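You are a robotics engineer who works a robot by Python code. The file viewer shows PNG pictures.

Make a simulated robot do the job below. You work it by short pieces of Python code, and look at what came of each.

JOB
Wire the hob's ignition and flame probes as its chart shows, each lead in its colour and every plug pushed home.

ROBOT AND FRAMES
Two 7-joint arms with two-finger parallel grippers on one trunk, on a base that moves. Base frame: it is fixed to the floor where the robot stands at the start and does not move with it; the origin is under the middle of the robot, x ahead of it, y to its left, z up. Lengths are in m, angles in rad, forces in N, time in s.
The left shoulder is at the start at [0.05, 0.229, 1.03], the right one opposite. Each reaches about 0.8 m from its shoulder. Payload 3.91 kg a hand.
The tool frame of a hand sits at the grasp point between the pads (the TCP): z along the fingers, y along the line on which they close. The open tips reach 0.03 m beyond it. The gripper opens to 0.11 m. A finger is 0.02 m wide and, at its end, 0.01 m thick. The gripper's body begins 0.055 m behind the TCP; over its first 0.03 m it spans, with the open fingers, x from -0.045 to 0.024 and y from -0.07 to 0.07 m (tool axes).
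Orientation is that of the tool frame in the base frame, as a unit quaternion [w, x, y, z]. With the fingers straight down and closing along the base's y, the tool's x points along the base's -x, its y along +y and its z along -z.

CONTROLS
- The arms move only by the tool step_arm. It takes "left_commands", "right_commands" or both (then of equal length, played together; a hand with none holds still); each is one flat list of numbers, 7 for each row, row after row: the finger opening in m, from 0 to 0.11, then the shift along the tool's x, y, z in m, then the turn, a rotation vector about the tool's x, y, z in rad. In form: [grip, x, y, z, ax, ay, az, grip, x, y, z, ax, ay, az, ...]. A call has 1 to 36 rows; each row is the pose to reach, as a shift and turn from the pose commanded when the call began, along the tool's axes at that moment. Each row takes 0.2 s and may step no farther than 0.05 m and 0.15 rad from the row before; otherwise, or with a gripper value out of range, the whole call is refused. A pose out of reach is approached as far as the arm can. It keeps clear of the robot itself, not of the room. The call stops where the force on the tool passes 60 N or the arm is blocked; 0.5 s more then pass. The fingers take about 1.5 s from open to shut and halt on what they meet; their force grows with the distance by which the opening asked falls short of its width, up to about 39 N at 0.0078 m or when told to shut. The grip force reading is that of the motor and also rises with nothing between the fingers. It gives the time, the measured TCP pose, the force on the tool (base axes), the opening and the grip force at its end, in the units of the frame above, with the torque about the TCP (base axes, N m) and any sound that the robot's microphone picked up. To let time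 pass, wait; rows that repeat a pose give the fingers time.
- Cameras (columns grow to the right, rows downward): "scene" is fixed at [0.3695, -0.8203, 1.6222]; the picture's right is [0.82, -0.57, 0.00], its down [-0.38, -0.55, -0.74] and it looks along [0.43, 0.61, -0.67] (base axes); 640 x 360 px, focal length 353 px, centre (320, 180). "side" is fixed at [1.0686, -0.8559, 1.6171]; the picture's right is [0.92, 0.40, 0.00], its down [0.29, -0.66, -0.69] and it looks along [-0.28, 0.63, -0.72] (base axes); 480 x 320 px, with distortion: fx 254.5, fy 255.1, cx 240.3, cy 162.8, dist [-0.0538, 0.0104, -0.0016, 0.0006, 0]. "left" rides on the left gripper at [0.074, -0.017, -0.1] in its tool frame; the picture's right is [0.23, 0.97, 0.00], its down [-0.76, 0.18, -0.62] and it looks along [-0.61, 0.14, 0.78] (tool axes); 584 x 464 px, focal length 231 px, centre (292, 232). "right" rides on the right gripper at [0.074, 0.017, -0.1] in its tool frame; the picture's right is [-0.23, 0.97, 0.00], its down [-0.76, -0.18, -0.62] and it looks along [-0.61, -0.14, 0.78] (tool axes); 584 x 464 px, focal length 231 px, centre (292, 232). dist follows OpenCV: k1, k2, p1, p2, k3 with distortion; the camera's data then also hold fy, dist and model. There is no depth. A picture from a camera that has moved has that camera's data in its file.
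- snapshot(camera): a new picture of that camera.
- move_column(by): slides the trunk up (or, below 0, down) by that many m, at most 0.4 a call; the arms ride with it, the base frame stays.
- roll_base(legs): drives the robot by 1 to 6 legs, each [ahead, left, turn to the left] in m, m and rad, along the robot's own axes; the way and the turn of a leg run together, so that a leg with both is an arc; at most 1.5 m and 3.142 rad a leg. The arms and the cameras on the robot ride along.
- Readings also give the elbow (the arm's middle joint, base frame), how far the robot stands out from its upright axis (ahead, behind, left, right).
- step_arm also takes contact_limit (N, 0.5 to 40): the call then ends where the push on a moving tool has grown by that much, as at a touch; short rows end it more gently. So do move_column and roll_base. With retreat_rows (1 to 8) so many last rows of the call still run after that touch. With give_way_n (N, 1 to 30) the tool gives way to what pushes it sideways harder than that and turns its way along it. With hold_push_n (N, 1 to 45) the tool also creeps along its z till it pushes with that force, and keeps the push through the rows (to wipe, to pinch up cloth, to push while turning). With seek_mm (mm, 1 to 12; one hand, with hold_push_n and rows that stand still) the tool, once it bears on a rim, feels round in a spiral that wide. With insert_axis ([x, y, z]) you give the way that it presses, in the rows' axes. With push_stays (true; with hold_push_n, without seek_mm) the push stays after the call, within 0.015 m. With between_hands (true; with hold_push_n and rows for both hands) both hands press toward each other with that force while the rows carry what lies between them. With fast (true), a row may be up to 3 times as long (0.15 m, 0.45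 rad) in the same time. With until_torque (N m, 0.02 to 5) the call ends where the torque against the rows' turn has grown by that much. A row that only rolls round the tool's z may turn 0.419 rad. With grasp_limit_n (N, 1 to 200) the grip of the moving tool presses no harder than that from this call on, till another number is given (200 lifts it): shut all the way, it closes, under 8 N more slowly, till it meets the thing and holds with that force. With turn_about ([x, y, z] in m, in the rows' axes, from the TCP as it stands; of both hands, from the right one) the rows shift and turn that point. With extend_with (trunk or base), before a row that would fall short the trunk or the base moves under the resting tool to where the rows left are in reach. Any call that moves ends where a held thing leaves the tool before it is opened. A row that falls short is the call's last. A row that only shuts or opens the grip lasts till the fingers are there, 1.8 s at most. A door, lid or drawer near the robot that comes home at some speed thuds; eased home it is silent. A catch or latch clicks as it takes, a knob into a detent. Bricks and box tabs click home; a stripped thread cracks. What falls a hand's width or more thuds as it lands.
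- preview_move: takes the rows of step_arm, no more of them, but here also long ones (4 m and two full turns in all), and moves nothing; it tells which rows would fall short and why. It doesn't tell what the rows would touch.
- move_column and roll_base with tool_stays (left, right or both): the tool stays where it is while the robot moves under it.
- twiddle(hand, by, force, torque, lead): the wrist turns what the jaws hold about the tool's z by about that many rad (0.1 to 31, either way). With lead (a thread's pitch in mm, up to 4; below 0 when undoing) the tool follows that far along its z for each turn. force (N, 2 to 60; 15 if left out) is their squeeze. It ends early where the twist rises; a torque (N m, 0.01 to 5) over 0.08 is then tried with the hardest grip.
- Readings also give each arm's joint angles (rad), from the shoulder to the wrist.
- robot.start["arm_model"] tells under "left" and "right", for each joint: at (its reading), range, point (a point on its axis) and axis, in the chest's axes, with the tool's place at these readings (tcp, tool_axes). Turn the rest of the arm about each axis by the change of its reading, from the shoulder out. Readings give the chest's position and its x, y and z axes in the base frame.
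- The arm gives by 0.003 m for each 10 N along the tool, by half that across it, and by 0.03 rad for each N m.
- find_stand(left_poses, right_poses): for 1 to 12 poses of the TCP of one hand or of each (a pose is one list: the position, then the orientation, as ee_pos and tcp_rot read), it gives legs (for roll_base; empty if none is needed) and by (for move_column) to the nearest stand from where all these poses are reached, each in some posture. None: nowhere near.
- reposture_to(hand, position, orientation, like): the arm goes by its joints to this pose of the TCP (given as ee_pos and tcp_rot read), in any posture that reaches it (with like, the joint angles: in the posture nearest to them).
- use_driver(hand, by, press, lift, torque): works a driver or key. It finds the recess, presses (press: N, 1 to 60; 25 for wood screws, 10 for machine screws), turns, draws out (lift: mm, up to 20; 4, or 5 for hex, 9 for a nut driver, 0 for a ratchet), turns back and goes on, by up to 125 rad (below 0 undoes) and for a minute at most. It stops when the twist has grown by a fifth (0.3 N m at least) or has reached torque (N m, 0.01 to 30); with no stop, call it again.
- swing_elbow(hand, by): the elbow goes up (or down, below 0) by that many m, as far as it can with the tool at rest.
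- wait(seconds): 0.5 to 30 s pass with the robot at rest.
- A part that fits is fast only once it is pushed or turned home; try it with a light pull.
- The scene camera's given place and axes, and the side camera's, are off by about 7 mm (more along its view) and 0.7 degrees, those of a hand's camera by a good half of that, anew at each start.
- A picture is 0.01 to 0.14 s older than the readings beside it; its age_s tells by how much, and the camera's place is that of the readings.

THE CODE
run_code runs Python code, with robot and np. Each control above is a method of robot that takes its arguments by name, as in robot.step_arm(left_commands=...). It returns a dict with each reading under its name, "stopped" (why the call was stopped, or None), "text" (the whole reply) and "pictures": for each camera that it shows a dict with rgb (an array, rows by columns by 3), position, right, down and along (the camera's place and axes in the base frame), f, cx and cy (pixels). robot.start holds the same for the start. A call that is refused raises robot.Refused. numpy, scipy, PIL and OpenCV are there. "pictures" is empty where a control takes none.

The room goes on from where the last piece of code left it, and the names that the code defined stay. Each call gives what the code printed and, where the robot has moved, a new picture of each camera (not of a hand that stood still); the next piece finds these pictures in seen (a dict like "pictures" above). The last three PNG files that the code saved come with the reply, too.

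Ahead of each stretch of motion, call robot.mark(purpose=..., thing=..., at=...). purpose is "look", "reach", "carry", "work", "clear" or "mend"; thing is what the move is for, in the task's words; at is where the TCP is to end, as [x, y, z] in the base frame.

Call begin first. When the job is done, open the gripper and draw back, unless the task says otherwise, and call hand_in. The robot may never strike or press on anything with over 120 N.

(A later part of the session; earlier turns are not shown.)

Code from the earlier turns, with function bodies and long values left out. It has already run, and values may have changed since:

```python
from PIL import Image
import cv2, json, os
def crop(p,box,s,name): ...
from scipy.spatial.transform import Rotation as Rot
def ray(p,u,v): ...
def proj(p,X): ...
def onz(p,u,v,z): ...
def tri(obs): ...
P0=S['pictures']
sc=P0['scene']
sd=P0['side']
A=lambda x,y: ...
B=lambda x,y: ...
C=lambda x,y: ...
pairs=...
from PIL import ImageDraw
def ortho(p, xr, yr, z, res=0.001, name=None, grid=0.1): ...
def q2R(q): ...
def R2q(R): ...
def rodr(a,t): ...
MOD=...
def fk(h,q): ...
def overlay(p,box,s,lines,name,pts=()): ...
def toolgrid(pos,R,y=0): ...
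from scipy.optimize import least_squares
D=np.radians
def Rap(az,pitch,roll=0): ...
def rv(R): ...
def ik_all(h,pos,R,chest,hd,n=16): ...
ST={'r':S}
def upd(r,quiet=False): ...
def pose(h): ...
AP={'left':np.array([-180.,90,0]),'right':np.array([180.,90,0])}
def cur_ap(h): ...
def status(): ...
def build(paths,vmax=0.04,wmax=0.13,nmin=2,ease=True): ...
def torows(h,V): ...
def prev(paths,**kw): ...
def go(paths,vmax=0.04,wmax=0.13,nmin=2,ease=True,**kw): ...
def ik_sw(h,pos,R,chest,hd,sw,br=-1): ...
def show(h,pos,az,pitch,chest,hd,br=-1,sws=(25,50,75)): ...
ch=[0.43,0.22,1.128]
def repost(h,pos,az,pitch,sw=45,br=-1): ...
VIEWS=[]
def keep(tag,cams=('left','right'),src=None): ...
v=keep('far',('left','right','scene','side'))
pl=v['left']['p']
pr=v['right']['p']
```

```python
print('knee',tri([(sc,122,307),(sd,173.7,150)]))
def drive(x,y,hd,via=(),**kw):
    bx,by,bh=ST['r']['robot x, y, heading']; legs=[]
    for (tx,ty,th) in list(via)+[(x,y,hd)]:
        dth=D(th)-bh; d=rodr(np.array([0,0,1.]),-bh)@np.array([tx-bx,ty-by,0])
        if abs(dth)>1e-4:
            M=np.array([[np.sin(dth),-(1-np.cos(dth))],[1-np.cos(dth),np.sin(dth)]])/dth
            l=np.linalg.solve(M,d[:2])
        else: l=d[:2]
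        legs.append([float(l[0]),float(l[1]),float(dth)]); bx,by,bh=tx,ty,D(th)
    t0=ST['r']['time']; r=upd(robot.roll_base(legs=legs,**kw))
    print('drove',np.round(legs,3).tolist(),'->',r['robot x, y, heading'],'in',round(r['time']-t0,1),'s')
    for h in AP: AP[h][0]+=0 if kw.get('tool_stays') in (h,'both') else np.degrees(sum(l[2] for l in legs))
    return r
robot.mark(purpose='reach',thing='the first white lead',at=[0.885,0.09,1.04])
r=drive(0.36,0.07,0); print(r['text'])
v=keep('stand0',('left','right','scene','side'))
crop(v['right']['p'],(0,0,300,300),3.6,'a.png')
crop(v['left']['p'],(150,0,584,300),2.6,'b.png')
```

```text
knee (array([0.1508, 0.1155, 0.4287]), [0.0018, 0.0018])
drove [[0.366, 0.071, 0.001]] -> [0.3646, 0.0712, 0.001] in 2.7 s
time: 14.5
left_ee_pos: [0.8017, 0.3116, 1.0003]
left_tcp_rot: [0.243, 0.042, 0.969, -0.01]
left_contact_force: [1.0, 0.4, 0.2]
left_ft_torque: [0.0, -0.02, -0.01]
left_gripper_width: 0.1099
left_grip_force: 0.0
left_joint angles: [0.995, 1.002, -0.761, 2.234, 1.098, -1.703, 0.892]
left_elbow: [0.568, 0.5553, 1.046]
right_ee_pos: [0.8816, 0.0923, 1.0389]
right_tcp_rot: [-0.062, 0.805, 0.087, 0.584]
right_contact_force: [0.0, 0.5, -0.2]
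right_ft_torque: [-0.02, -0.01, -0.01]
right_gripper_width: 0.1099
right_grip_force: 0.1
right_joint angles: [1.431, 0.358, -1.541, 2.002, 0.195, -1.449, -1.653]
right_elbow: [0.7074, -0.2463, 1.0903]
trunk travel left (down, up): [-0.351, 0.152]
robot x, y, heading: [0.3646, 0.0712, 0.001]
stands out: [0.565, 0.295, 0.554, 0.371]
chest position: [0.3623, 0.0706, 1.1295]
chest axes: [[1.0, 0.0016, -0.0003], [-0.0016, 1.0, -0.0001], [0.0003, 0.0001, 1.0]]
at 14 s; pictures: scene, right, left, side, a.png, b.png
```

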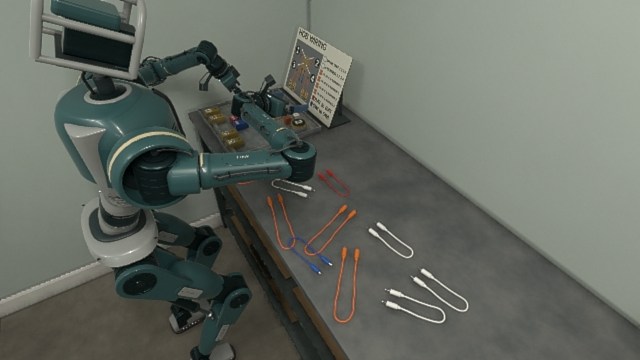

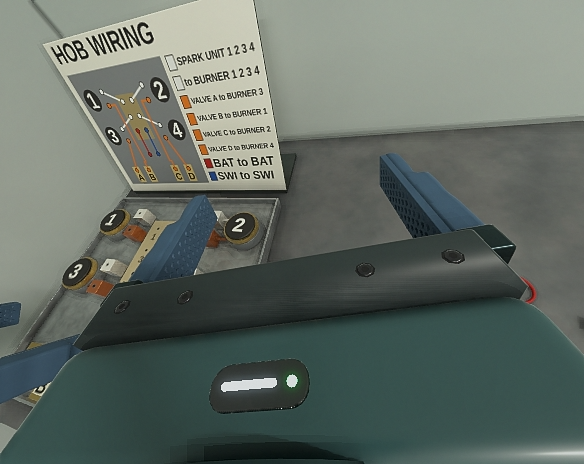

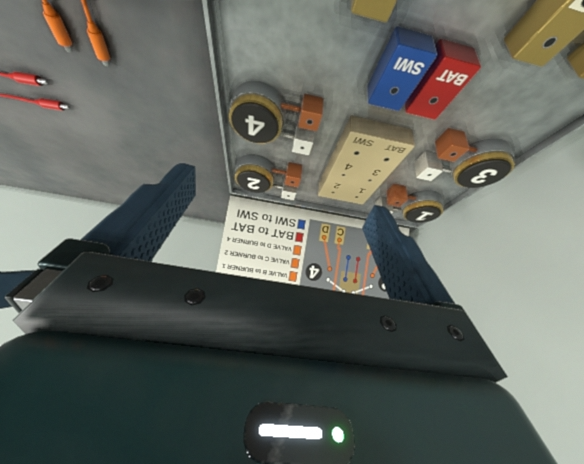

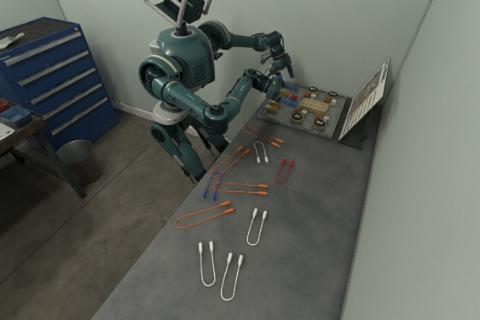

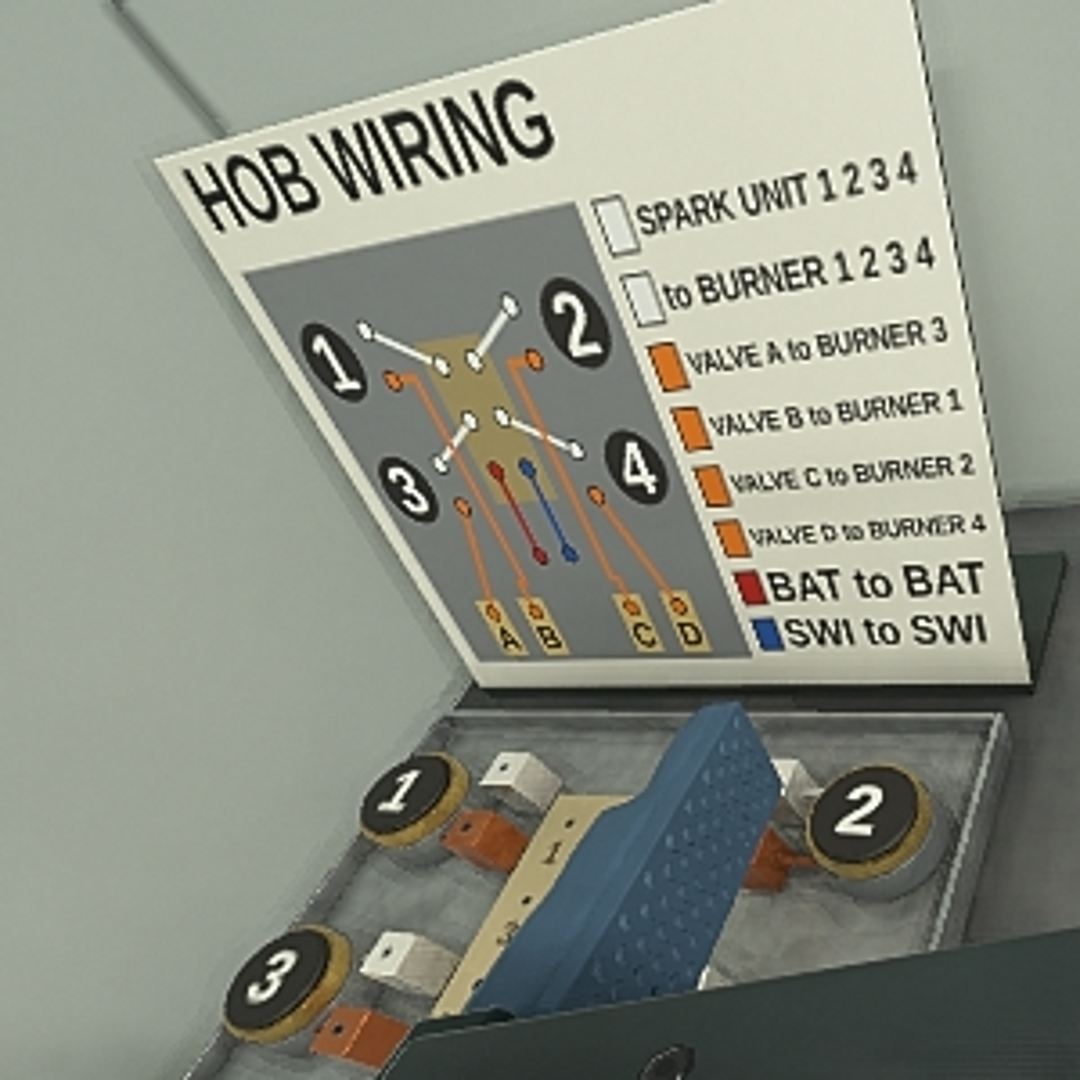

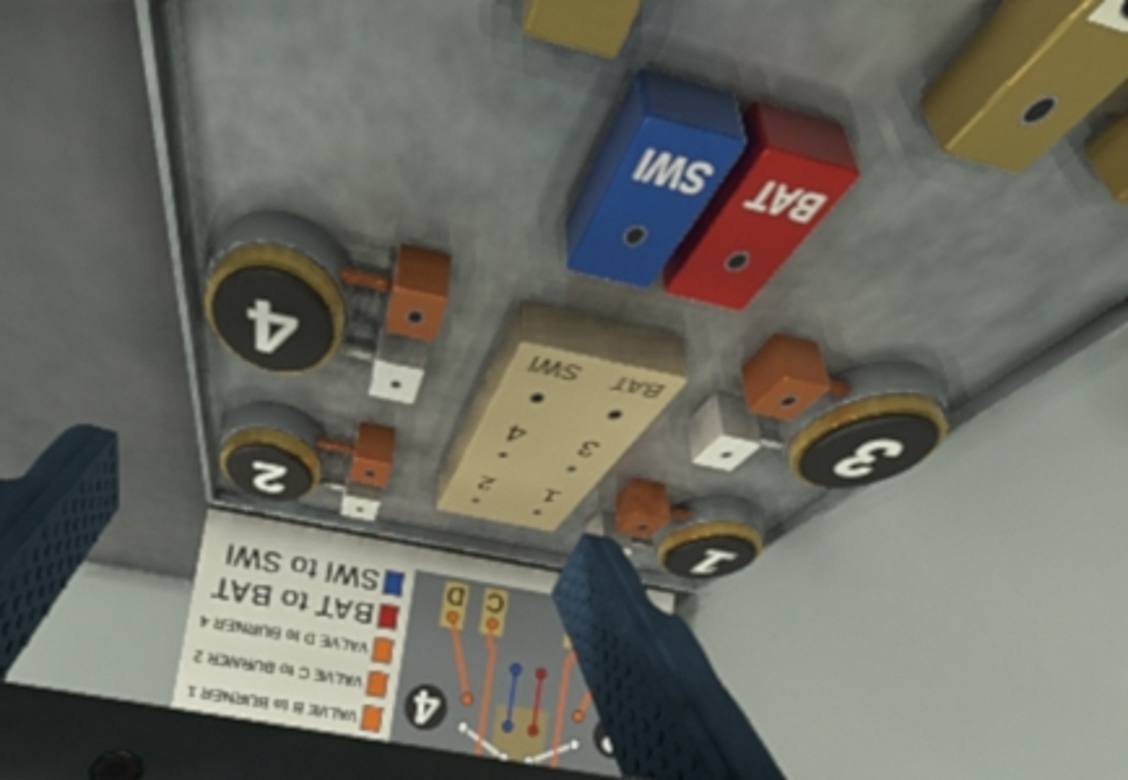

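```python
def V_(tag,cam): return [e for e in VIEWS if e['tag']==tag and e['cam']==cam][-1]
def blob(p,u,v,r=3.0,dark=True):
    g=p['rgb'].astype(float).max(2) ; s=8
    for it in range(3):
        n=int(np.ceil(r*1.7))+1
        xs=u+np.arange(-n*s,n*s+1)/s; ys=v+np.arange(-n*s,n*s+1)/s; X,Y=np.meshgrid(xs,ys)
        pa=cv2.remap(g.astype(np.float32),(X-0.5).astype(np.float32),(Y-0.5).astype(np.float32),cv2.INTER_CUBIC)
        rr=np.hypot(X-u,Y-v); m=rr<r; bg=np.median(pa[(rr>r)&(rr<r*1.4)]); lo=pa[m].min()
        w=np.clip((lo+bg)/2+0.1*(bg-lo)-pa,0,None)*m
        if w.sum()<=0: return u,v
        u,v=(w*X).sum()/w.sum(),(w*Y).sum()/w.sum()
    return float(u),float(v)
OBS=[]  # (view,name,u,v,sigma)
def addobs(view,box,s,d,r=None,sig=0.4):
    for k,(x,y) in d.items():
        u,v=box[0]+x/s,box[1]+y/s
        if r: 
            u2,v2=blob(view['p'],u,v,r[k] if isinstance(r,dict) and k in r else (r['*'] if isinstance(r,dict) else r))
            if np.hypot(u2-u,v2-v)>1.2: print('jump',k,u2-u,v2-v)
            else: u,v=u2,v2
        OBS.append((view,k,u,v,sig))
addobs(V_('far','right'),(70,0),4.5,dict(E1=(483,529),E2=(723,497),E3=(397,645),E4=(655,622),T2=(702,538),T4=(631,675),S1=(549,548),S2=(605,543),S3=(519,597),S4=(577,591),SB=(485,647),SS=(545,642),BAT=(417,752),SWI=(479,750),A=(199,838),B=(290,838),C=(507,835),D=(618,832)),r=2.0)
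addobs(V_('stand0','right'),(0,0),3.6,dict(E1=(504,767),T1=(465,828),S1=(570,824),S3=(526,900),E3=(387,953),T3=(336,1030)),r=2.3)
addobs(V_('stand0','left'),(150,0),2.6,dict(B=(1040,110),SWI=(636,235),BAT=(738,261),T4=(415,316),E4=(396,384),T2=(370,473),E2=(360,509),SS=(537,398),SB=(615,414),S4=(502,455),S3=(571,468),S2=(475,500),S1=(537,512),T3=(788,400),E3=(727,454),T1=(643,527)),r={'*':2.6,'B':8,'SWI':5.5,'BAT':5.5,'T4':4,'T3':4,'SS':4,'SB':4})
names=sorted({o[1] for o in OBS})
for n in names:
    ob=[(o[0]['p'],o[2],o[3]) for o in OBS if o[1]==n]
    if len(ob)>1: print(n,len(ob),*tri(ob))
def fingerlines(e,w=None):
    w=e['w'] if w is None else w; L=[]
    for s in (-1,1):
        L.append(([e['pos']+e['R']@np.array(c) for c in [(0.01,s*w/2,-0.02),(0.01,s*w/2,0.03),(-0.01,s*w/2,0.03),(-0.01,s*w/2,-0.02)]],(255,255,0)))
        L.append(([e['pos']+e['R']@np.array(c) for c in [(0.01,s*w/2,0.03),(0.01,s*(w/2+0.01),0.03),(0.01,s*(w/2+0.01),0.01)]],(255,0,0)))
    return L
e=V_('stand0','right'); overlay(e['p'],(110,130,510,300),4,fingerlines(e),'a.png')
e=V_('stand0','left'); overlay(e['p'],(70,140,470,310),4,fingerlines(e),'b.png')
crop(e['p'],(0,0,140,130),8,'c.png')
```

```text
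jump E1 0.1768581038758157 3.0125049858254584
B 2 [0.7709 0.4853 0.8322] [0.0016, 0.0016]
BAT 2 [0.8303 0.4354 0.8312] [0.0018, 0.0018]
E1 2 [1.0578 0.5016 0.8264] [0.0004, 0.0004]
E2 2 [1.0404 0.3137 0.8316] [0.0016, 0.0016]
E3 3 [0.9376 0.5064 0.8268] [0.0019, 0.0004, 0.0023]
E4 2 [0.9212 0.3197 0.8312] [0.0015, 0.0015]
S1 3 [1.0165 0.4295 0.8288] [0.0019, 0.0007, 0.0023]
S2 2 [1.0104 0.3863 0.8305] [0.0016, 0.0016]
S3 3 [0.9693 0.4328 0.8276] [0.0015, 0.0009, 0.0023]
S4 2 [0.9618 0.3884 0.8306] [0.0016, 0.0016]
SB 2 [0.9183 0.4324 0.83  ] [0.0019, 0.0019]
SS 2 [0.9159 0.3906 0.8301] [0.002, 0.002]
SWI 2 [0.8283 0.3941 0.8312] [0.0018, 0.0018]
T1 2 [1.0159 0.5034 0.826 ] [0.0006, 0.0006]
T2 2 [1.0004 0.3158 0.8306] [0.002, 0.002]
T3 2 [0.8968 0.5126 0.8226] [0.001, 0.001]
T4 2 [0.8801 0.3217 0.831 ] [0.0017, 0.0017]
at 14 s; pictures: a.png, b.png, c.png
```

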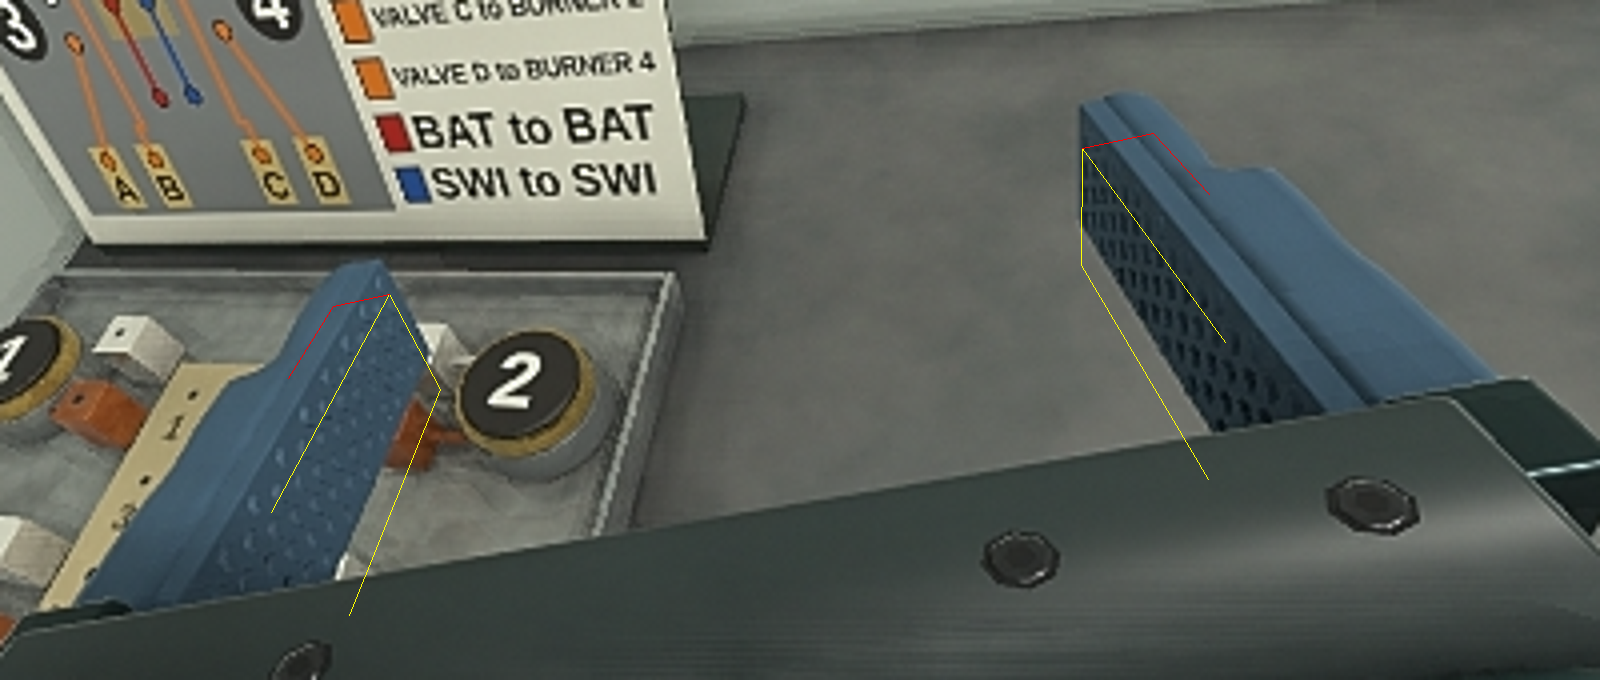

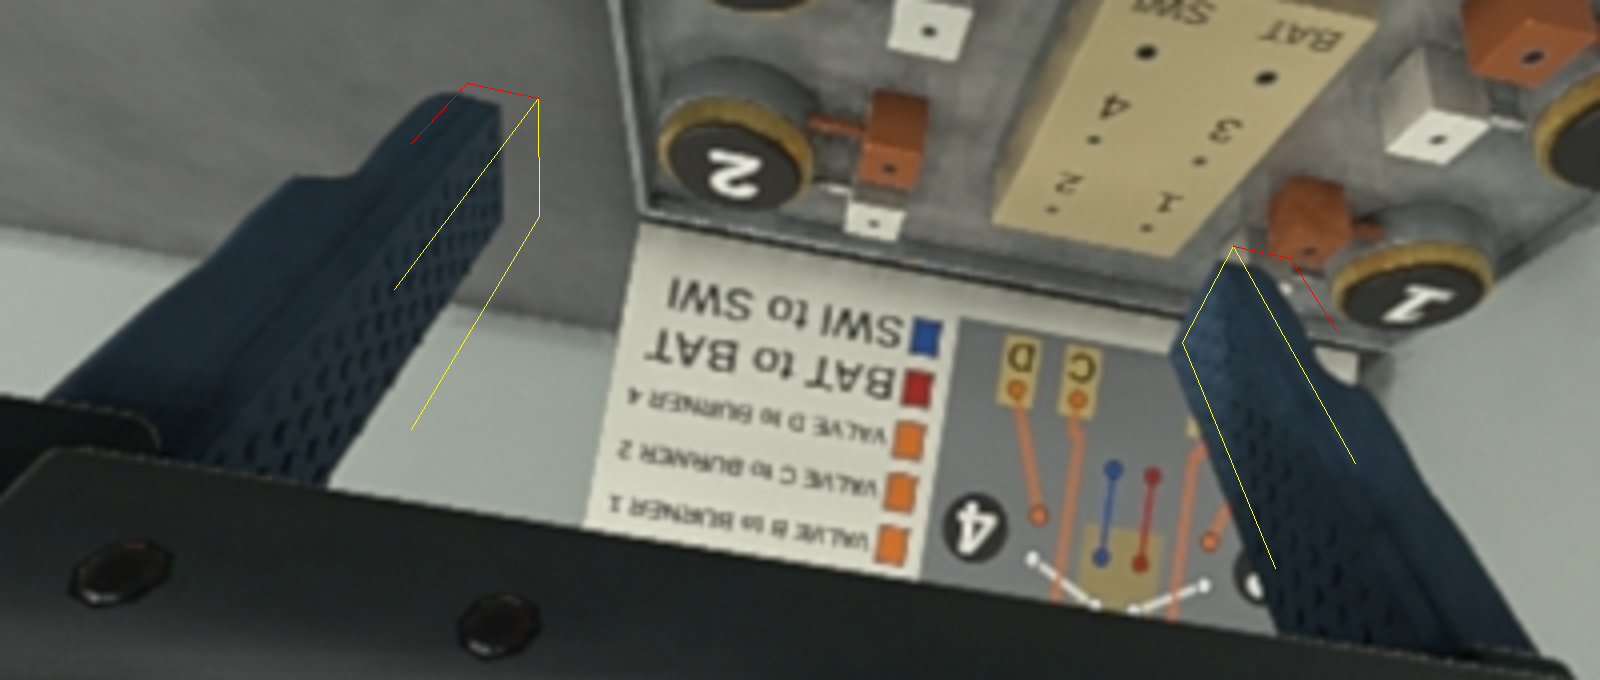

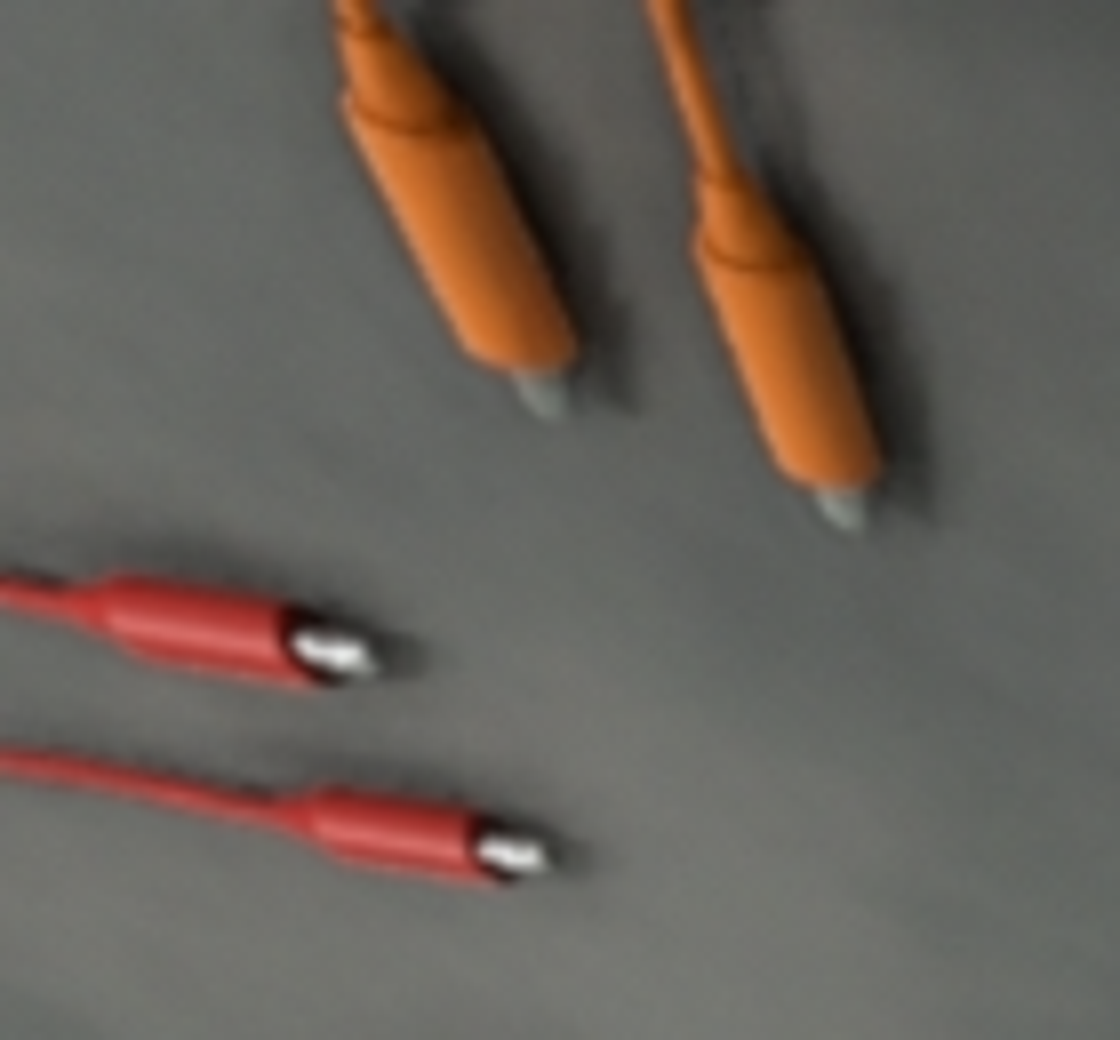

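```python
addobs(V_('far','right'),(70,0),4.5,dict(cA=(458,417),cB=(499,410),cC=(589,396),cD=(636,389),crt=(477,256),crb=(510,347),cbt=(506,251),cbb=(537,343),cT4=(568,274),cT3=(442,299),cT1=(393,168),cT2=(522,136),cBR=(949,444)),sig=0.5)
addobs(V_('stand0','right'),(0,0),3.6,dict(cA=(492,613),cB=(536,611),cC=(631,607),cD=(679,605),crt=(495,469),crb=(541,556),cbt=(528,467),cbb=(570,553),cT4=(597,494),cT3=(462,507),cT1=(394,380),cT2=(534,359),cBR=(1031,685),cTL=(153,158)),sig=0.5)
addobs(V_('stand0','left'),(70,140),4,dict(cD=(1017,389),cC=(1077,400),cbb=(1113,469),crb=(1153,477),cbt=(1101,557),crt=(1141,564),cT4=(1039,515),cT3=(1210,542),cBR=(640,224)),sig=0.5)
addobs(V_('far','left'),(250,160),4,dict(cD=(280,467),cC=(317,474),cB=(395,487),cA=(430,493),cBR=(53,372),D=(219,237),C=(339,258),A=(688,322)),sig=0.6)
vsc=dict(tag='start',cam='scene',p=sc); vsd=dict(tag='start',cam='side',p=sd); VIEWS+= [vsc,vsd]
for k,(a,b) in pairs.items():
    if k.startswith('corner') or k=='chartTR': continue
    n={'chartTL':'cTL','chartBR':'cBR'}.get(k,k)
    OBS.append((vsc,n,a[1],a[2],0.7)); OBS.append((vsd,n,b[1],b[2],0.7))
addobs(V_('far','right'),(70,0),4.5,dict(b1=(392,553),b2=(806,503),b3=(299,670),b4=(745,637)),sig=0.7)
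addobs(V_('stand0','right'),(0,0),3.6,dict(b1=(402,793),b2=(862,814),b3=(273,978)),sig=0.7)
addobs(V_('stand0','left'),(150,0),2.6,dict(b4=(275,318),b2=(271,471),b3=(872,449),b1=(710,556)),sig=0.7)
addobs(V_('stand0','left'),(0,0),8,dict(o1a=(790,360),o1b=(462,232),rb=(200,628),ra=(395,832)),sig=1.0)
crop(V_('far','right')['p'],(270,95,584,245),5,'a.png')
TOBS=[]  # tool-frame observations: (cam,kind,sy,u,v,sigma,w)
for cam,box,d in (('right',(110,130),{('up',-1):(380,258),('lo',-1):(431,352),('up',1):(1078,102),('lo',1):(1080,222)}),('left',(70,140),{('up',-1):(501,104),('lo',-1):(503,220),('up',1):(1222,256),('lo',1):(1169,354)})):
    for (k,sy),(x,y) in d.items(): TOBS.append((cam,k,sy,box[0]+x/4,box[1]+y/4,0.8,0.11))
ims=[]
for cam,pts in (('right',[(122,306),(185,297),(365.5,270),(453,256.5)]),('left',[(100,283.5),(195,296.5),(388,324),(455.5,332)])):
    p=V_('stand0',cam)['p']
    for (u,v) in pts:
        u0,v0=int(u)-16,int(v)-14
        ims.append(np.clip(np.array(Image.fromarray(p['rgb']).crop((u0,v0,u0+32,v0+28)).resize((320,280),Image.BICUBIC)).astype(float)*2.2,0,255).astype(np.uint8)); print(cam,u0,v0)
Image.fromarray(np.vstack([np.hstack(ims[:4]),np.hstack(ims[4:])])).save('b.png')
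```

```text
right 106 292
right 169 283
right 349 256
right 437 242
left 84 269
left 179 282
left 372 310
left 439 318
at 14 s; pictures: a.png, b.png
```

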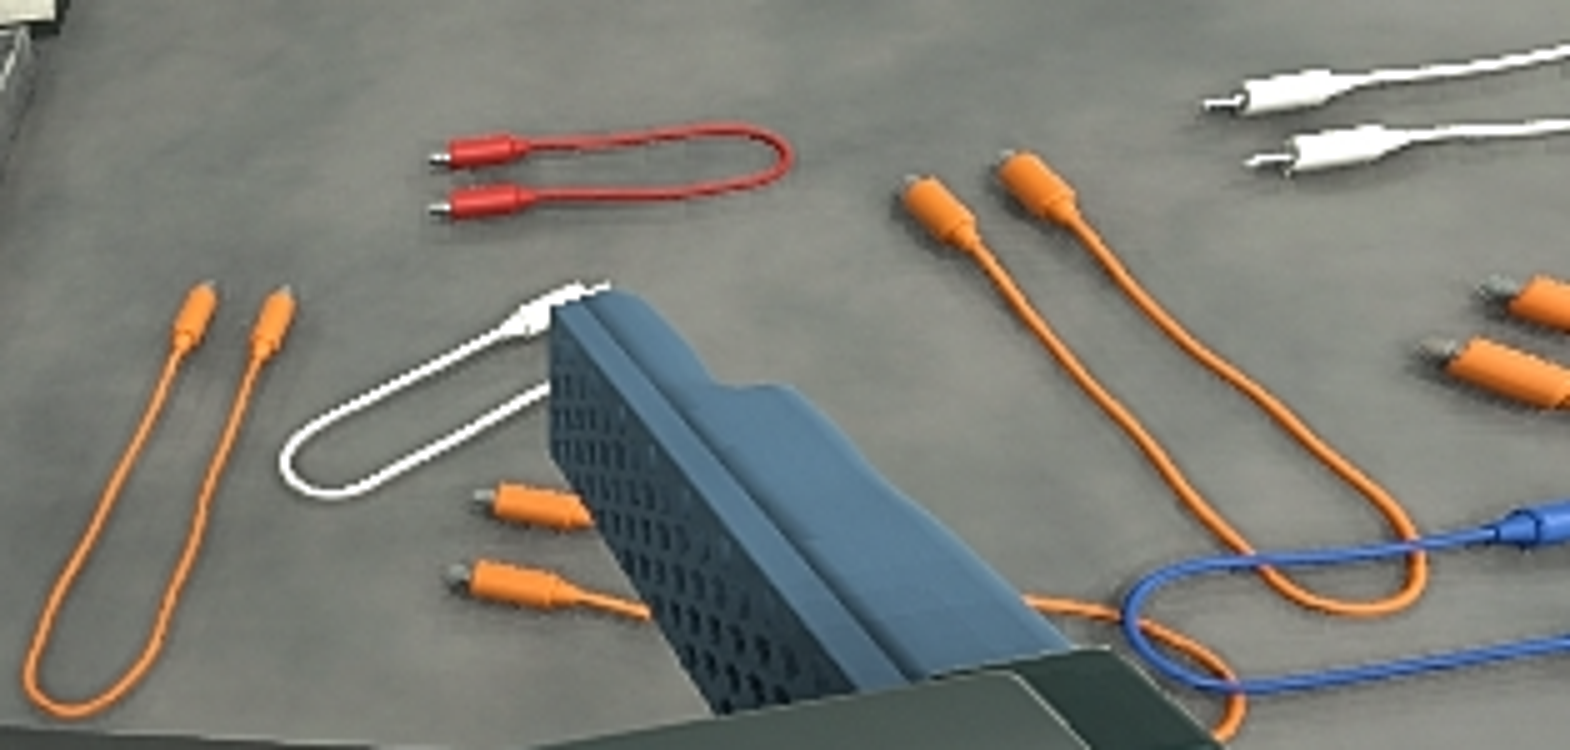

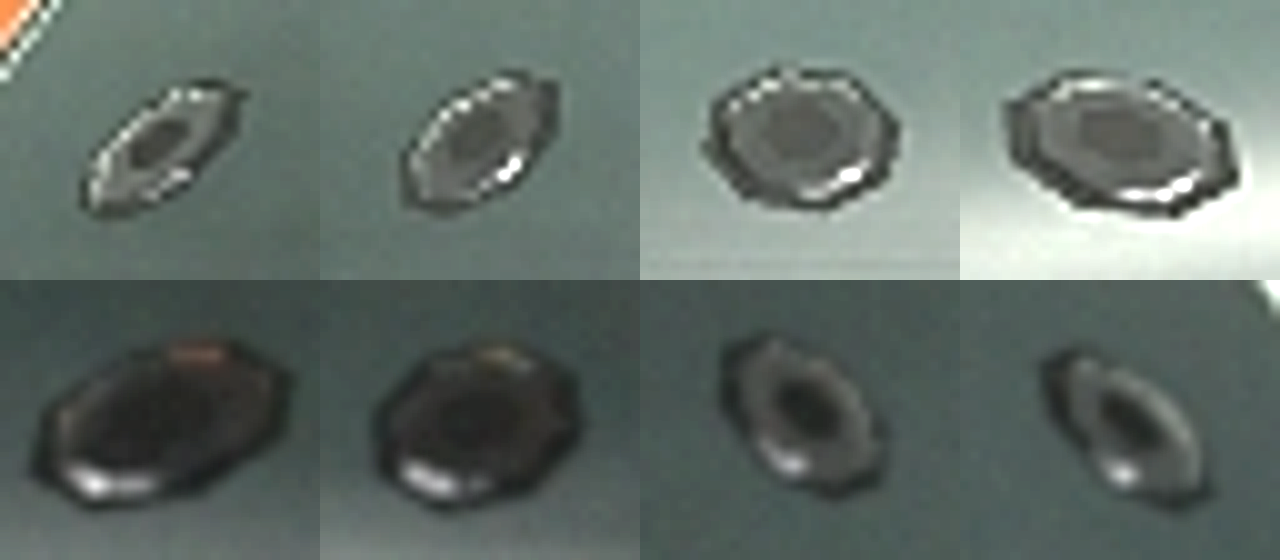

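```python
for cam,pts in (('right',[(121.9,306.3),(184.8,296.8),(365.2,269.3),(453.0,255.4)]),('left',[(100.2,282.7),(194.9,295.8),(388.7,322.8),(456.1,332.0)])):
    for (k,sy),(u,v) in zip((('so',-1),('si',-1),('si',1),('so',1)),pts): TOBS.append((cam,k,sy,u,v,0.3,0.11))
addobs(V_('far','right'),(270,95),5,dict(o1a=(196,313),o1b=(274,318),ra=(482,151),rb=(485,202),o3a=(937,209),o3b=(1035,184),w2a=(1288,92),w2b=(1338,148),o2a=(513,584),o2b=(536,505)),sig=0.9)
# nominal mounts in the tool frame (mean over views)
NOM={}
for h in ('left','right'):
    es=[e for e in VIEWS if e['cam']==h]
    Ms=[e['R'].T@np.stack([e['p']['right'],e['p']['down'],e['p']['along']],1) for e in es]
    ts=[e['R'].T@(e['p']['position']-e['pos']) for e in es]
    print(h,np.array(ts),Ms[0].T,Ms[1].T)
    NOM[h]=(np.mean(ts,0),Rot.from_matrix(Ms).mean().as_matrix())
# the two mounts mirror each other
My=np.diag([1,-1,1.]); Mx=np.diag([-1,1,1.])
t=(NOM['right'][0]+My@NOM['left'][0])/2; M=Rot.from_matrix([NOM['right'][1],My@NOM['left'][1]@Mx]).mean().as_matrix()
NOM={'right':(t,M),'left':(My@t,My@M@Mx)}; print(NOM)
CAL={c:np.zeros(6) for c in ('left','right','scene','side')}
def cal(p,c,x=None):
    x=CAL[c] if x is None else x
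    M=np.stack([p['right'],p['down'],p['along']],1); q=dict(p)
    q['position']=np.array(p['position'])+M@x[:3]; M=M@Rot.from_rotvec(x[3:]).as_matrix()
    q['right'],q['down'],q['along']=M.T; return q
def toolcam(h,x=None):
    t,M=NOM[h]; return cal(dict(position=t,right=M[:,0],down=M[:,1],along=M[:,2],f=230.9,cx=292.,cy=232.),h,x)
SOCK=['E1','E2','E3','E4','T1','T2','T3','T4','S1','S2','S3','S4','SB','SS','BAT','SWI','A','B','C','D']
PLUG=[k for k in pairs if k[0] in 'owr' or k in('ba','bb')]
PT={}
def BA(verbose=True,zs=0.0007):
    cams=['left','right','scene','side']
    cnt={}
    for o in OBS: cnt[o[1]]=cnt.get(o[1],0)+1
    ns=[n for n in cnt if cnt[n]>1 or n in SOCK]
    for n in ns:
        if n not in PT:
            ob=[(cal(o[0]['p'],o[0]['cam']),o[2],o[3]) for o in OBS if o[1]==n]
            PT[n]=tri(ob)[0] if len(ob)>1 else onz(*ob[0],0.83)
    idx={n:i for i,n in enumerate(ns)}
    vs={}
    for o in OBS:
        if o[1] in idx: vs.setdefault(id(o[0]),[o[0],[]])[1].append(o)
    vs=list(vs.values())
    ex0=np.array([0.024,-0.04,0.05,0.025,0.83,0.777,0.01,0.03,0.0])
    x0=np.r_[np.concatenate([CAL[c] for c in cams]),ex0,np.zeros(6*len(vs)),np.concatenate([PT[n] for n in ns])]
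    def f(x,rep=False):
        C={c:x[6*i:6*i+6] for i,c in enumerate(cams)}; ex=x[24:33]; dv=x[33:33+6*len(vs)].reshape(-1,6); X=x[33+6*len(vs):].reshape(-1,3); r=[]
        for j,(v,os_) in enumerate(vs):
            uv=np.atleast_2d(proj(cal(v['p'],v['cam'],C[v['cam']]+dv[j]),X[[idx[o[1]] for o in os_]]))
            e=uv-np.array([[o[2],o[3]] for o in os_]); r.append((e/np.array([o[4] for o in os_])[:,None]).ravel())
            if rep: print(v['tag'],v['cam'],len(os_),'rms %.2f'%np.sqrt((e**2).mean()),[(o[1],np.round(k,1).tolist()) for o,k in zip(os_,e) if np.abs(k).max()>2.5*o[4]])
        r.append((dv/np.array([2e-4]*3+[6e-4]*3)).ravel())
        tc={h:toolcam(h,C[h]) for h in ('left','right')}
        for cam,k,sy,u,v,sg,w in TOBS:
            P={'up':(ex[6],sy*(w/2+ex[8]),ex[7]),'lo':(-ex[6],sy*(w/2+ex[8]),ex[7]),'so':(ex[0],sy*ex[2],ex[1]),'si':(ex[0],sy*ex[3],ex[1])}[k]
            e=proj(tc[cam],np.array(P))-(u,v); r.append(e/sg)
            if rep and np.abs(e).max()>2*sg: print(cam,k,sy,e)
        for c in cams:
            s=(0.003,D(0.35)) if c in('left','right') else (0.007,D(0.7)); r.append(C[c][:3]/s[0]); r.append(C[c][3:]/s[1])
        r.append([(X[idx[n],2]-ex[4])/zs for n in SOCK if n in idx]); r.append([(X[idx[n],2]-ex[5])/0.001 for n in PLUG if n in idx])
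        r.append([(ex[0]-0.024)/0.003,(ex[6]-0.01)/0.0005,(ex[7]-0.03)/0.001,ex[8]/0.0005])
        return np.concatenate([np.ravel(a) for a in r])
    s=least_squares(f,x0,loss='soft_l1',f_scale=2.0,x_scale=0.001,max_nfev=25)
    x=s.x; cov=np.linalg.pinv(s.jac.T@s.jac); sd_=np.sqrt(np.diag(cov))
    for i,c in enumerate(cams): CAL[c]=x[6*i:6*i+6].copy()
    o=33+6*len(vs)
    for n in ns: PT[n]=x[o+3*idx[n]:o+3*idx[n]+3].copy()
    if verbose:
        f(x,True)
        for i,c in enumerate(cams): print(c,CAL[c]*1000,'+-',sd_[6*i:6*i+6]*1000)
        print('extra',x[24:33],sd_[24:33])
        for n in SOCK:
            if n in idx: print(n,cnt[n],PT[n],np.round(sd_[o+3*idx[n]:o+3*idx[n]+3]*1000,1))
BA()
for n in PLUG: print(n,PT[n])
```

```text
left [[ 0.0733 -0.0169 -0.1014]
 [ 0.0733 -0.0172 -0.0997]] [[ 0.2278  0.9738  0.0012]
 [-0.7616  0.1789 -0.623 ]
 [-0.6068  0.141   0.7823]] [[ 0.2263  0.9741  0.0012]
 [-0.7621  0.1778 -0.6226]
 [-0.6066  0.14    0.7825]]
right [[ 0.0736  0.018  -0.0998]
 [ 0.0748  0.0169 -0.0995]] [[-0.2264  0.9741  0.0031]
 [-0.7622 -0.1752 -0.6232]
 [-0.6065 -0.1434  0.782 ]] [[-0.2266  0.974   0.0009]
 [-0.7624 -0.1768 -0.6226]
 [-0.6062 -0.1418  0.7826]]
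{'right': (array([ 0.0737,  0.0173, -0.1001]), array([[-0.2268, -0.762 , -0.6065],
       [ 0.9739, -0.1772, -0.1415],
       [ 0.0004, -0.6228,  0.7824]])), 'left': (array([ 0.0737, -0.0173, -0.1001]), array([[ 0.2268, -0.762 , -0.6065],
       [ 0.9739,  0.1772,  0.1415],
       [-0.0004, -0.6228,  0.7824]]))}
far right 45 rms 0.29 []
stand0 right 23 rms 0.20 []
stand0 left 33 rms 0.27 []
far left 8 rms 0.28 []
start scene 26 rms 0.23 []
start side 26 rms 0.27 []
left [ 3.9485 -0.931   4.3971  4.8066 -2.5243 -3.8377] +- [0.2463 0.5408 1.2656 1.7139 1.5752 0.9552]
right [ 0.9065  4.3393  0.9903 -4.6667 -2.7111  3.6619] +- [0.2853 0.5444 1.2832 1.4253 1.2457 0.9262]
scene [ 1.4117  0.3165 -2.9294  2.4298  3.4604 -3.0411] +- [5.3428 4.4512 4.4386 3.4698 4.1487 3.7607]
side [-2.0444  0.5744  2.3415  0.4415 -1.7236 -5.51  ] +- [4.8382 5.1609 4.5482 4.5343 4.2746 4.0276]
extra [ 0.0229 -0.0626  0.0456  0.025   0.8243  0.7878  0.0098  0.0301  0.0003] [0.0007 0.0011 0.0007 0.0004 0.0012 0.0013 0.0002 0.0007 0.0004]
E1 2 [1.0522 0.5002 0.824 ] [1.8 1.7 1.4]
E2 2 [1.0435 0.3171 0.8245] [2.  0.9 1.3]
E3 3 [0.9337 0.5061 0.8245] [1.4 1.1 1.3]
E4 2 [0.924  0.3234 0.8244] [1.5 0.7 1.3]
T1 2 [1.0113 0.502  0.8246] [1.6 1.2 1.3]
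T2 2 [1.0022 0.3191 0.8243] [1.8 0.8 1.3]
T3 2 [0.892  0.5083 0.8243] [1.3 1.1 1.3]
T4 2 [0.8825 0.3255 0.8243] [1.3 0.6 1.3]
S1 3 [1.0134 0.4311 0.8246] [1.5 1.  1.3]
S2 2 [1.0119 0.3896 0.8244] [1.9 1.  1.3]
S3 3 [0.9658 0.4336 0.8245] [1.4 0.9 1.3]
S4 2 [0.9637 0.3921 0.8244] [1.7 0.9 1.3]
SB 2 [0.9194 0.4362 0.8243] [1.5 1.  1.4]
SS 2 [0.9173 0.3945 0.8242] [1.5 0.8 1.3]
BAT 2 [0.8328 0.4408 0.8242] [1.2 0.9 1.3]
SWI 2 [0.8306 0.3991 0.8242] [1.2 0.7 1.3]
A 2 [0.7738 0.5554 0.8248] [2.1 2.1 1.4]
B 2 [0.7736 0.4929 0.8242] [1.1 1.1 1.4]
C 2 [0.7653 0.3536 0.8242] [1.7 1.3 1.3]
D 2 [0.7619 0.2885 0.8243] [1.7 1.1 1.3]
o1a [0.8646 0.0851 0.7876]
o1b [0.856  0.0492 0.7877]
w1a [ 0.8492 -0.07    0.7935]
w1b [ 0.8181 -0.0845  0.7884]
ra [ 0.961  -0.0428  0.7879]
rb [ 0.9242 -0.0431  0.7879]
o2a [ 0.7101 -0.0464  0.7878]
o2b [ 0.7459 -0.0557  0.7878]
o3a [ 0.8905 -0.2137  0.7879]
o3b [ 0.9004 -0.2494  0.7879]
ba [ 0.7265 -0.3455  0.7886]
bb [ 0.6863 -0.3504  0.7883]
o4a [ 0.7863 -0.3546  0.7883]
o4b [ 0.8131 -0.3791  0.7885]
w2a [ 0.9417 -0.3426  0.7881]
w2b [ 0.9055 -0.347   0.788 ]
w3a [ 0.9287 -0.5373  0.7885]
w3b [ 0.8924 -0.5444  0.7894]
w4a [ 0.8173 -0.5335  0.7882]
w4b [ 0.786  -0.5528  0.788 ]
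at 14 s; pictures: none, as the robot has not moved
```

```python
BA(False); print({k:np.round(PT[k],4) for k in('w1a','w1b','b1','b2','b3','b4')})
TH=35; ZT=0.781
GP=np.array([-0.0063,0,0.0248])
def dvec(az): return np.array([np.cos(D(az)),np.sin(D(az)),0])
def grasp_tcp(Cb,az,back=0.005): return np.array(Cb)-back*dvec(az)-Rap(az,TH)@GP
c=PT['w1a'].copy(); c[2]=0.788
pre=grasp_tcp(c,302)+[0,0,0.045]; print(pre)
pth={'left':[([0.82,0.13,0.99],(240,85),0.07),(pre,(302,35),0.03)],'right':[([0.88,-0.15,1.08],(-50,70),0.07),([0.86,-0.27,1.0],(-110,125),0.04)]}
r=prev(pth)
if 'every row is in reach' in r['text']:
    robot.mark(purpose='reach',thing='the first white lead',at=list(map(float,pre)))
    r=go(pth); status(); v=keep('w1pre')
```

```text
{'w1a': array([ 0.8487, -0.0657,  0.7884]), 'w1b': array([ 0.8172, -0.0845,  0.7881]), 'b1': array([1.0321, 0.5621, 0.8262]), 'b2': array([1.0179, 0.2562, 0.8247]), 'b3': array([0.9147, 0.5725, 0.8238]), 'b4': array([0.8977, 0.262 , 0.8238])}
[ 0.8372 -0.0473  0.8524]
24 rows: every row is in reach
left [ 0.8363 -0.0469  0.8514] ap [302.1  34.9  -0.1] w 0.0295 gf 0.0 F [0.3, 0.1, -0.2] q [ 0.48  0.05 -0.8   1.68  0.53 -1.01  3.01] elb [0.568 0.305 0.86 ]
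right [ 0.8614 -0.271   1.0011] ap [-110.2  125.     0.1] w 0.04 gf 0.1 F [0.2, -0.5, -0.2] q [ 1.47  1.24 -1.35  1.55  2.02 -1.31 -0.95] elb [ 0.534 -0.445  1.123]
t 19.8 base [0.3651, 0.0713, 0.001] chest [0.3626, 0.0706, 1.1298] out [0.546, 0.295, 0.295, 0.574]
at 20 s; pictures: scene, right, left, side
```

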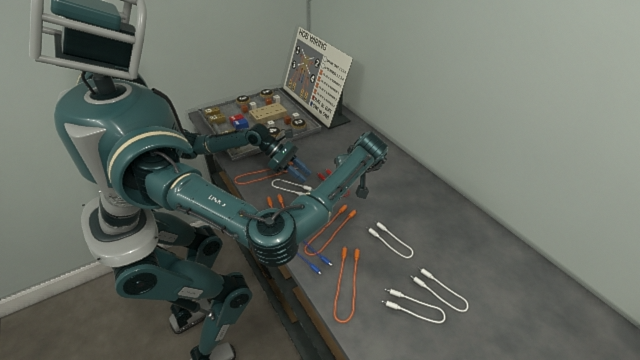

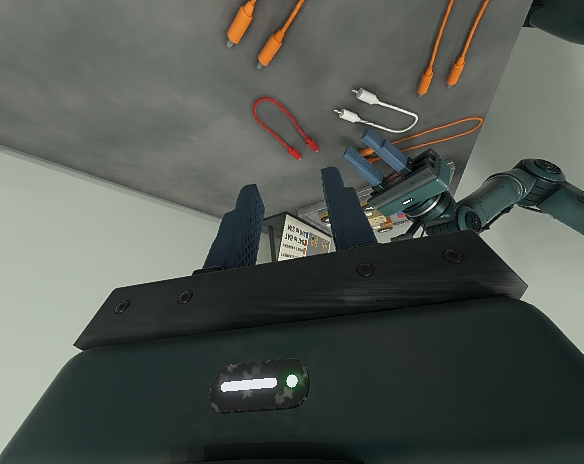

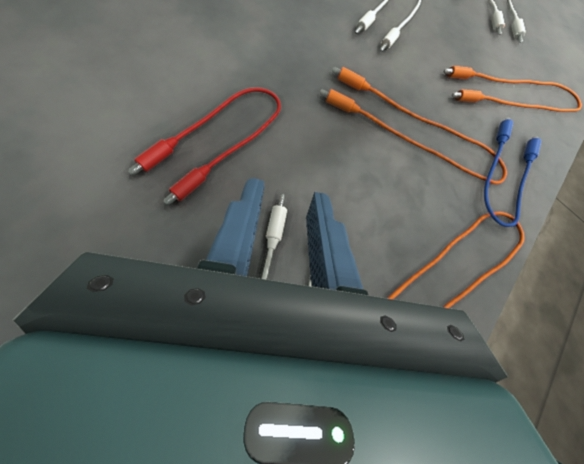

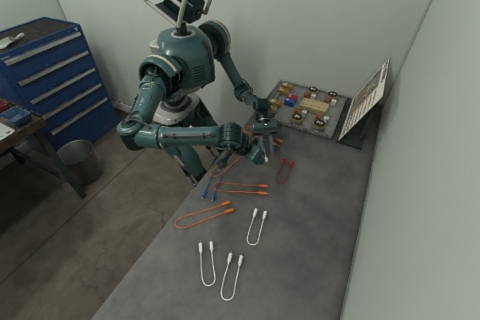

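```python
def CP(e): return cal(e['p'],e['cam'])
DIM={'w':dict(r=0.007,L=0.028,cone=0.011,rp=0.002,Lp=0.015)}
def basis(u):
    a=np.cross(u,[0,0,1.]) if abs(u[2])<0.9 else np.cross(u,[1.,0,0]); a/=np.linalg.norm(a); return a,np.cross(u,a)
def pluglines(F,u,dm,c=(255,0,255),p=None):
    a,b=basis(u); t=np.linspace(0,2*np.pi,25); L=[]
    for s,r in ((0,dm['r']),(-dm['L'],dm['r'])): L.append(([F+s*u+r*(np.cos(k)*a+np.sin(k)*b) for k in t],c))
    L.append(([F-(dm['L']+dm['cone'])*u,F+dm['Lp']*u],(0,255,0)))
    if p is not None:
        n=np.cross(u,F-p['position']); n/=np.linalg.norm(n)
        for s in (-1,1): L.append(([F+s*dm['r']*n,F-dm['L']*u+s*dm['r']*n],c)); L.append(([F+s*dm['rp']*n,F+dm['Lp']*u+s*dm['rp']*n],c))
    return L
def zoom(e,X,half=40,s=10,lines=(),pts=(),gain=1.0):
    p=CP(e); u,v=proj(p,X); box=(int(u)-half,int(v)-half,int(u)+half,int(v)+half)
    if gain!=1: p=dict(p); p['rgb']=(255*(p['rgb']/255.)**(1/gain)).astype(np.uint8)
    im=overlay(p,box,s,lines,'/tmp/_z.png',pts); ImageDraw.Draw(im).text((3,3),'%s %s box %d,%d x%g'%(e['cam'],e['tag'],box[0],box[1],s),fill=(255,255,0)); return im
def sheet(ims,name,cols=None):
    cols=cols or len(ims); w=max(i.width for i in ims); h=max(i.height for i in ims); rows=-(-len(ims)//cols)
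    o=Image.new('RGB',(w*cols,h*rows))
    for k,i in enumerate(ims): o.paste(i,(w*(k%cols),h*(k//cols)))
    o.save(name)
u=dvec(302); F=c+0.014*u
sheet([zoom(v[h],c,40,9) for h in ('left','right')],'a.png')
sheet([zoom(v[h],c,40,9,pluglines(F,u,DIM['w'],p=CP(v[h]))) for h in ('left','right')],'b.png')
```

```text
at 20 s; pictures: a.png, _z.png, b.png
```

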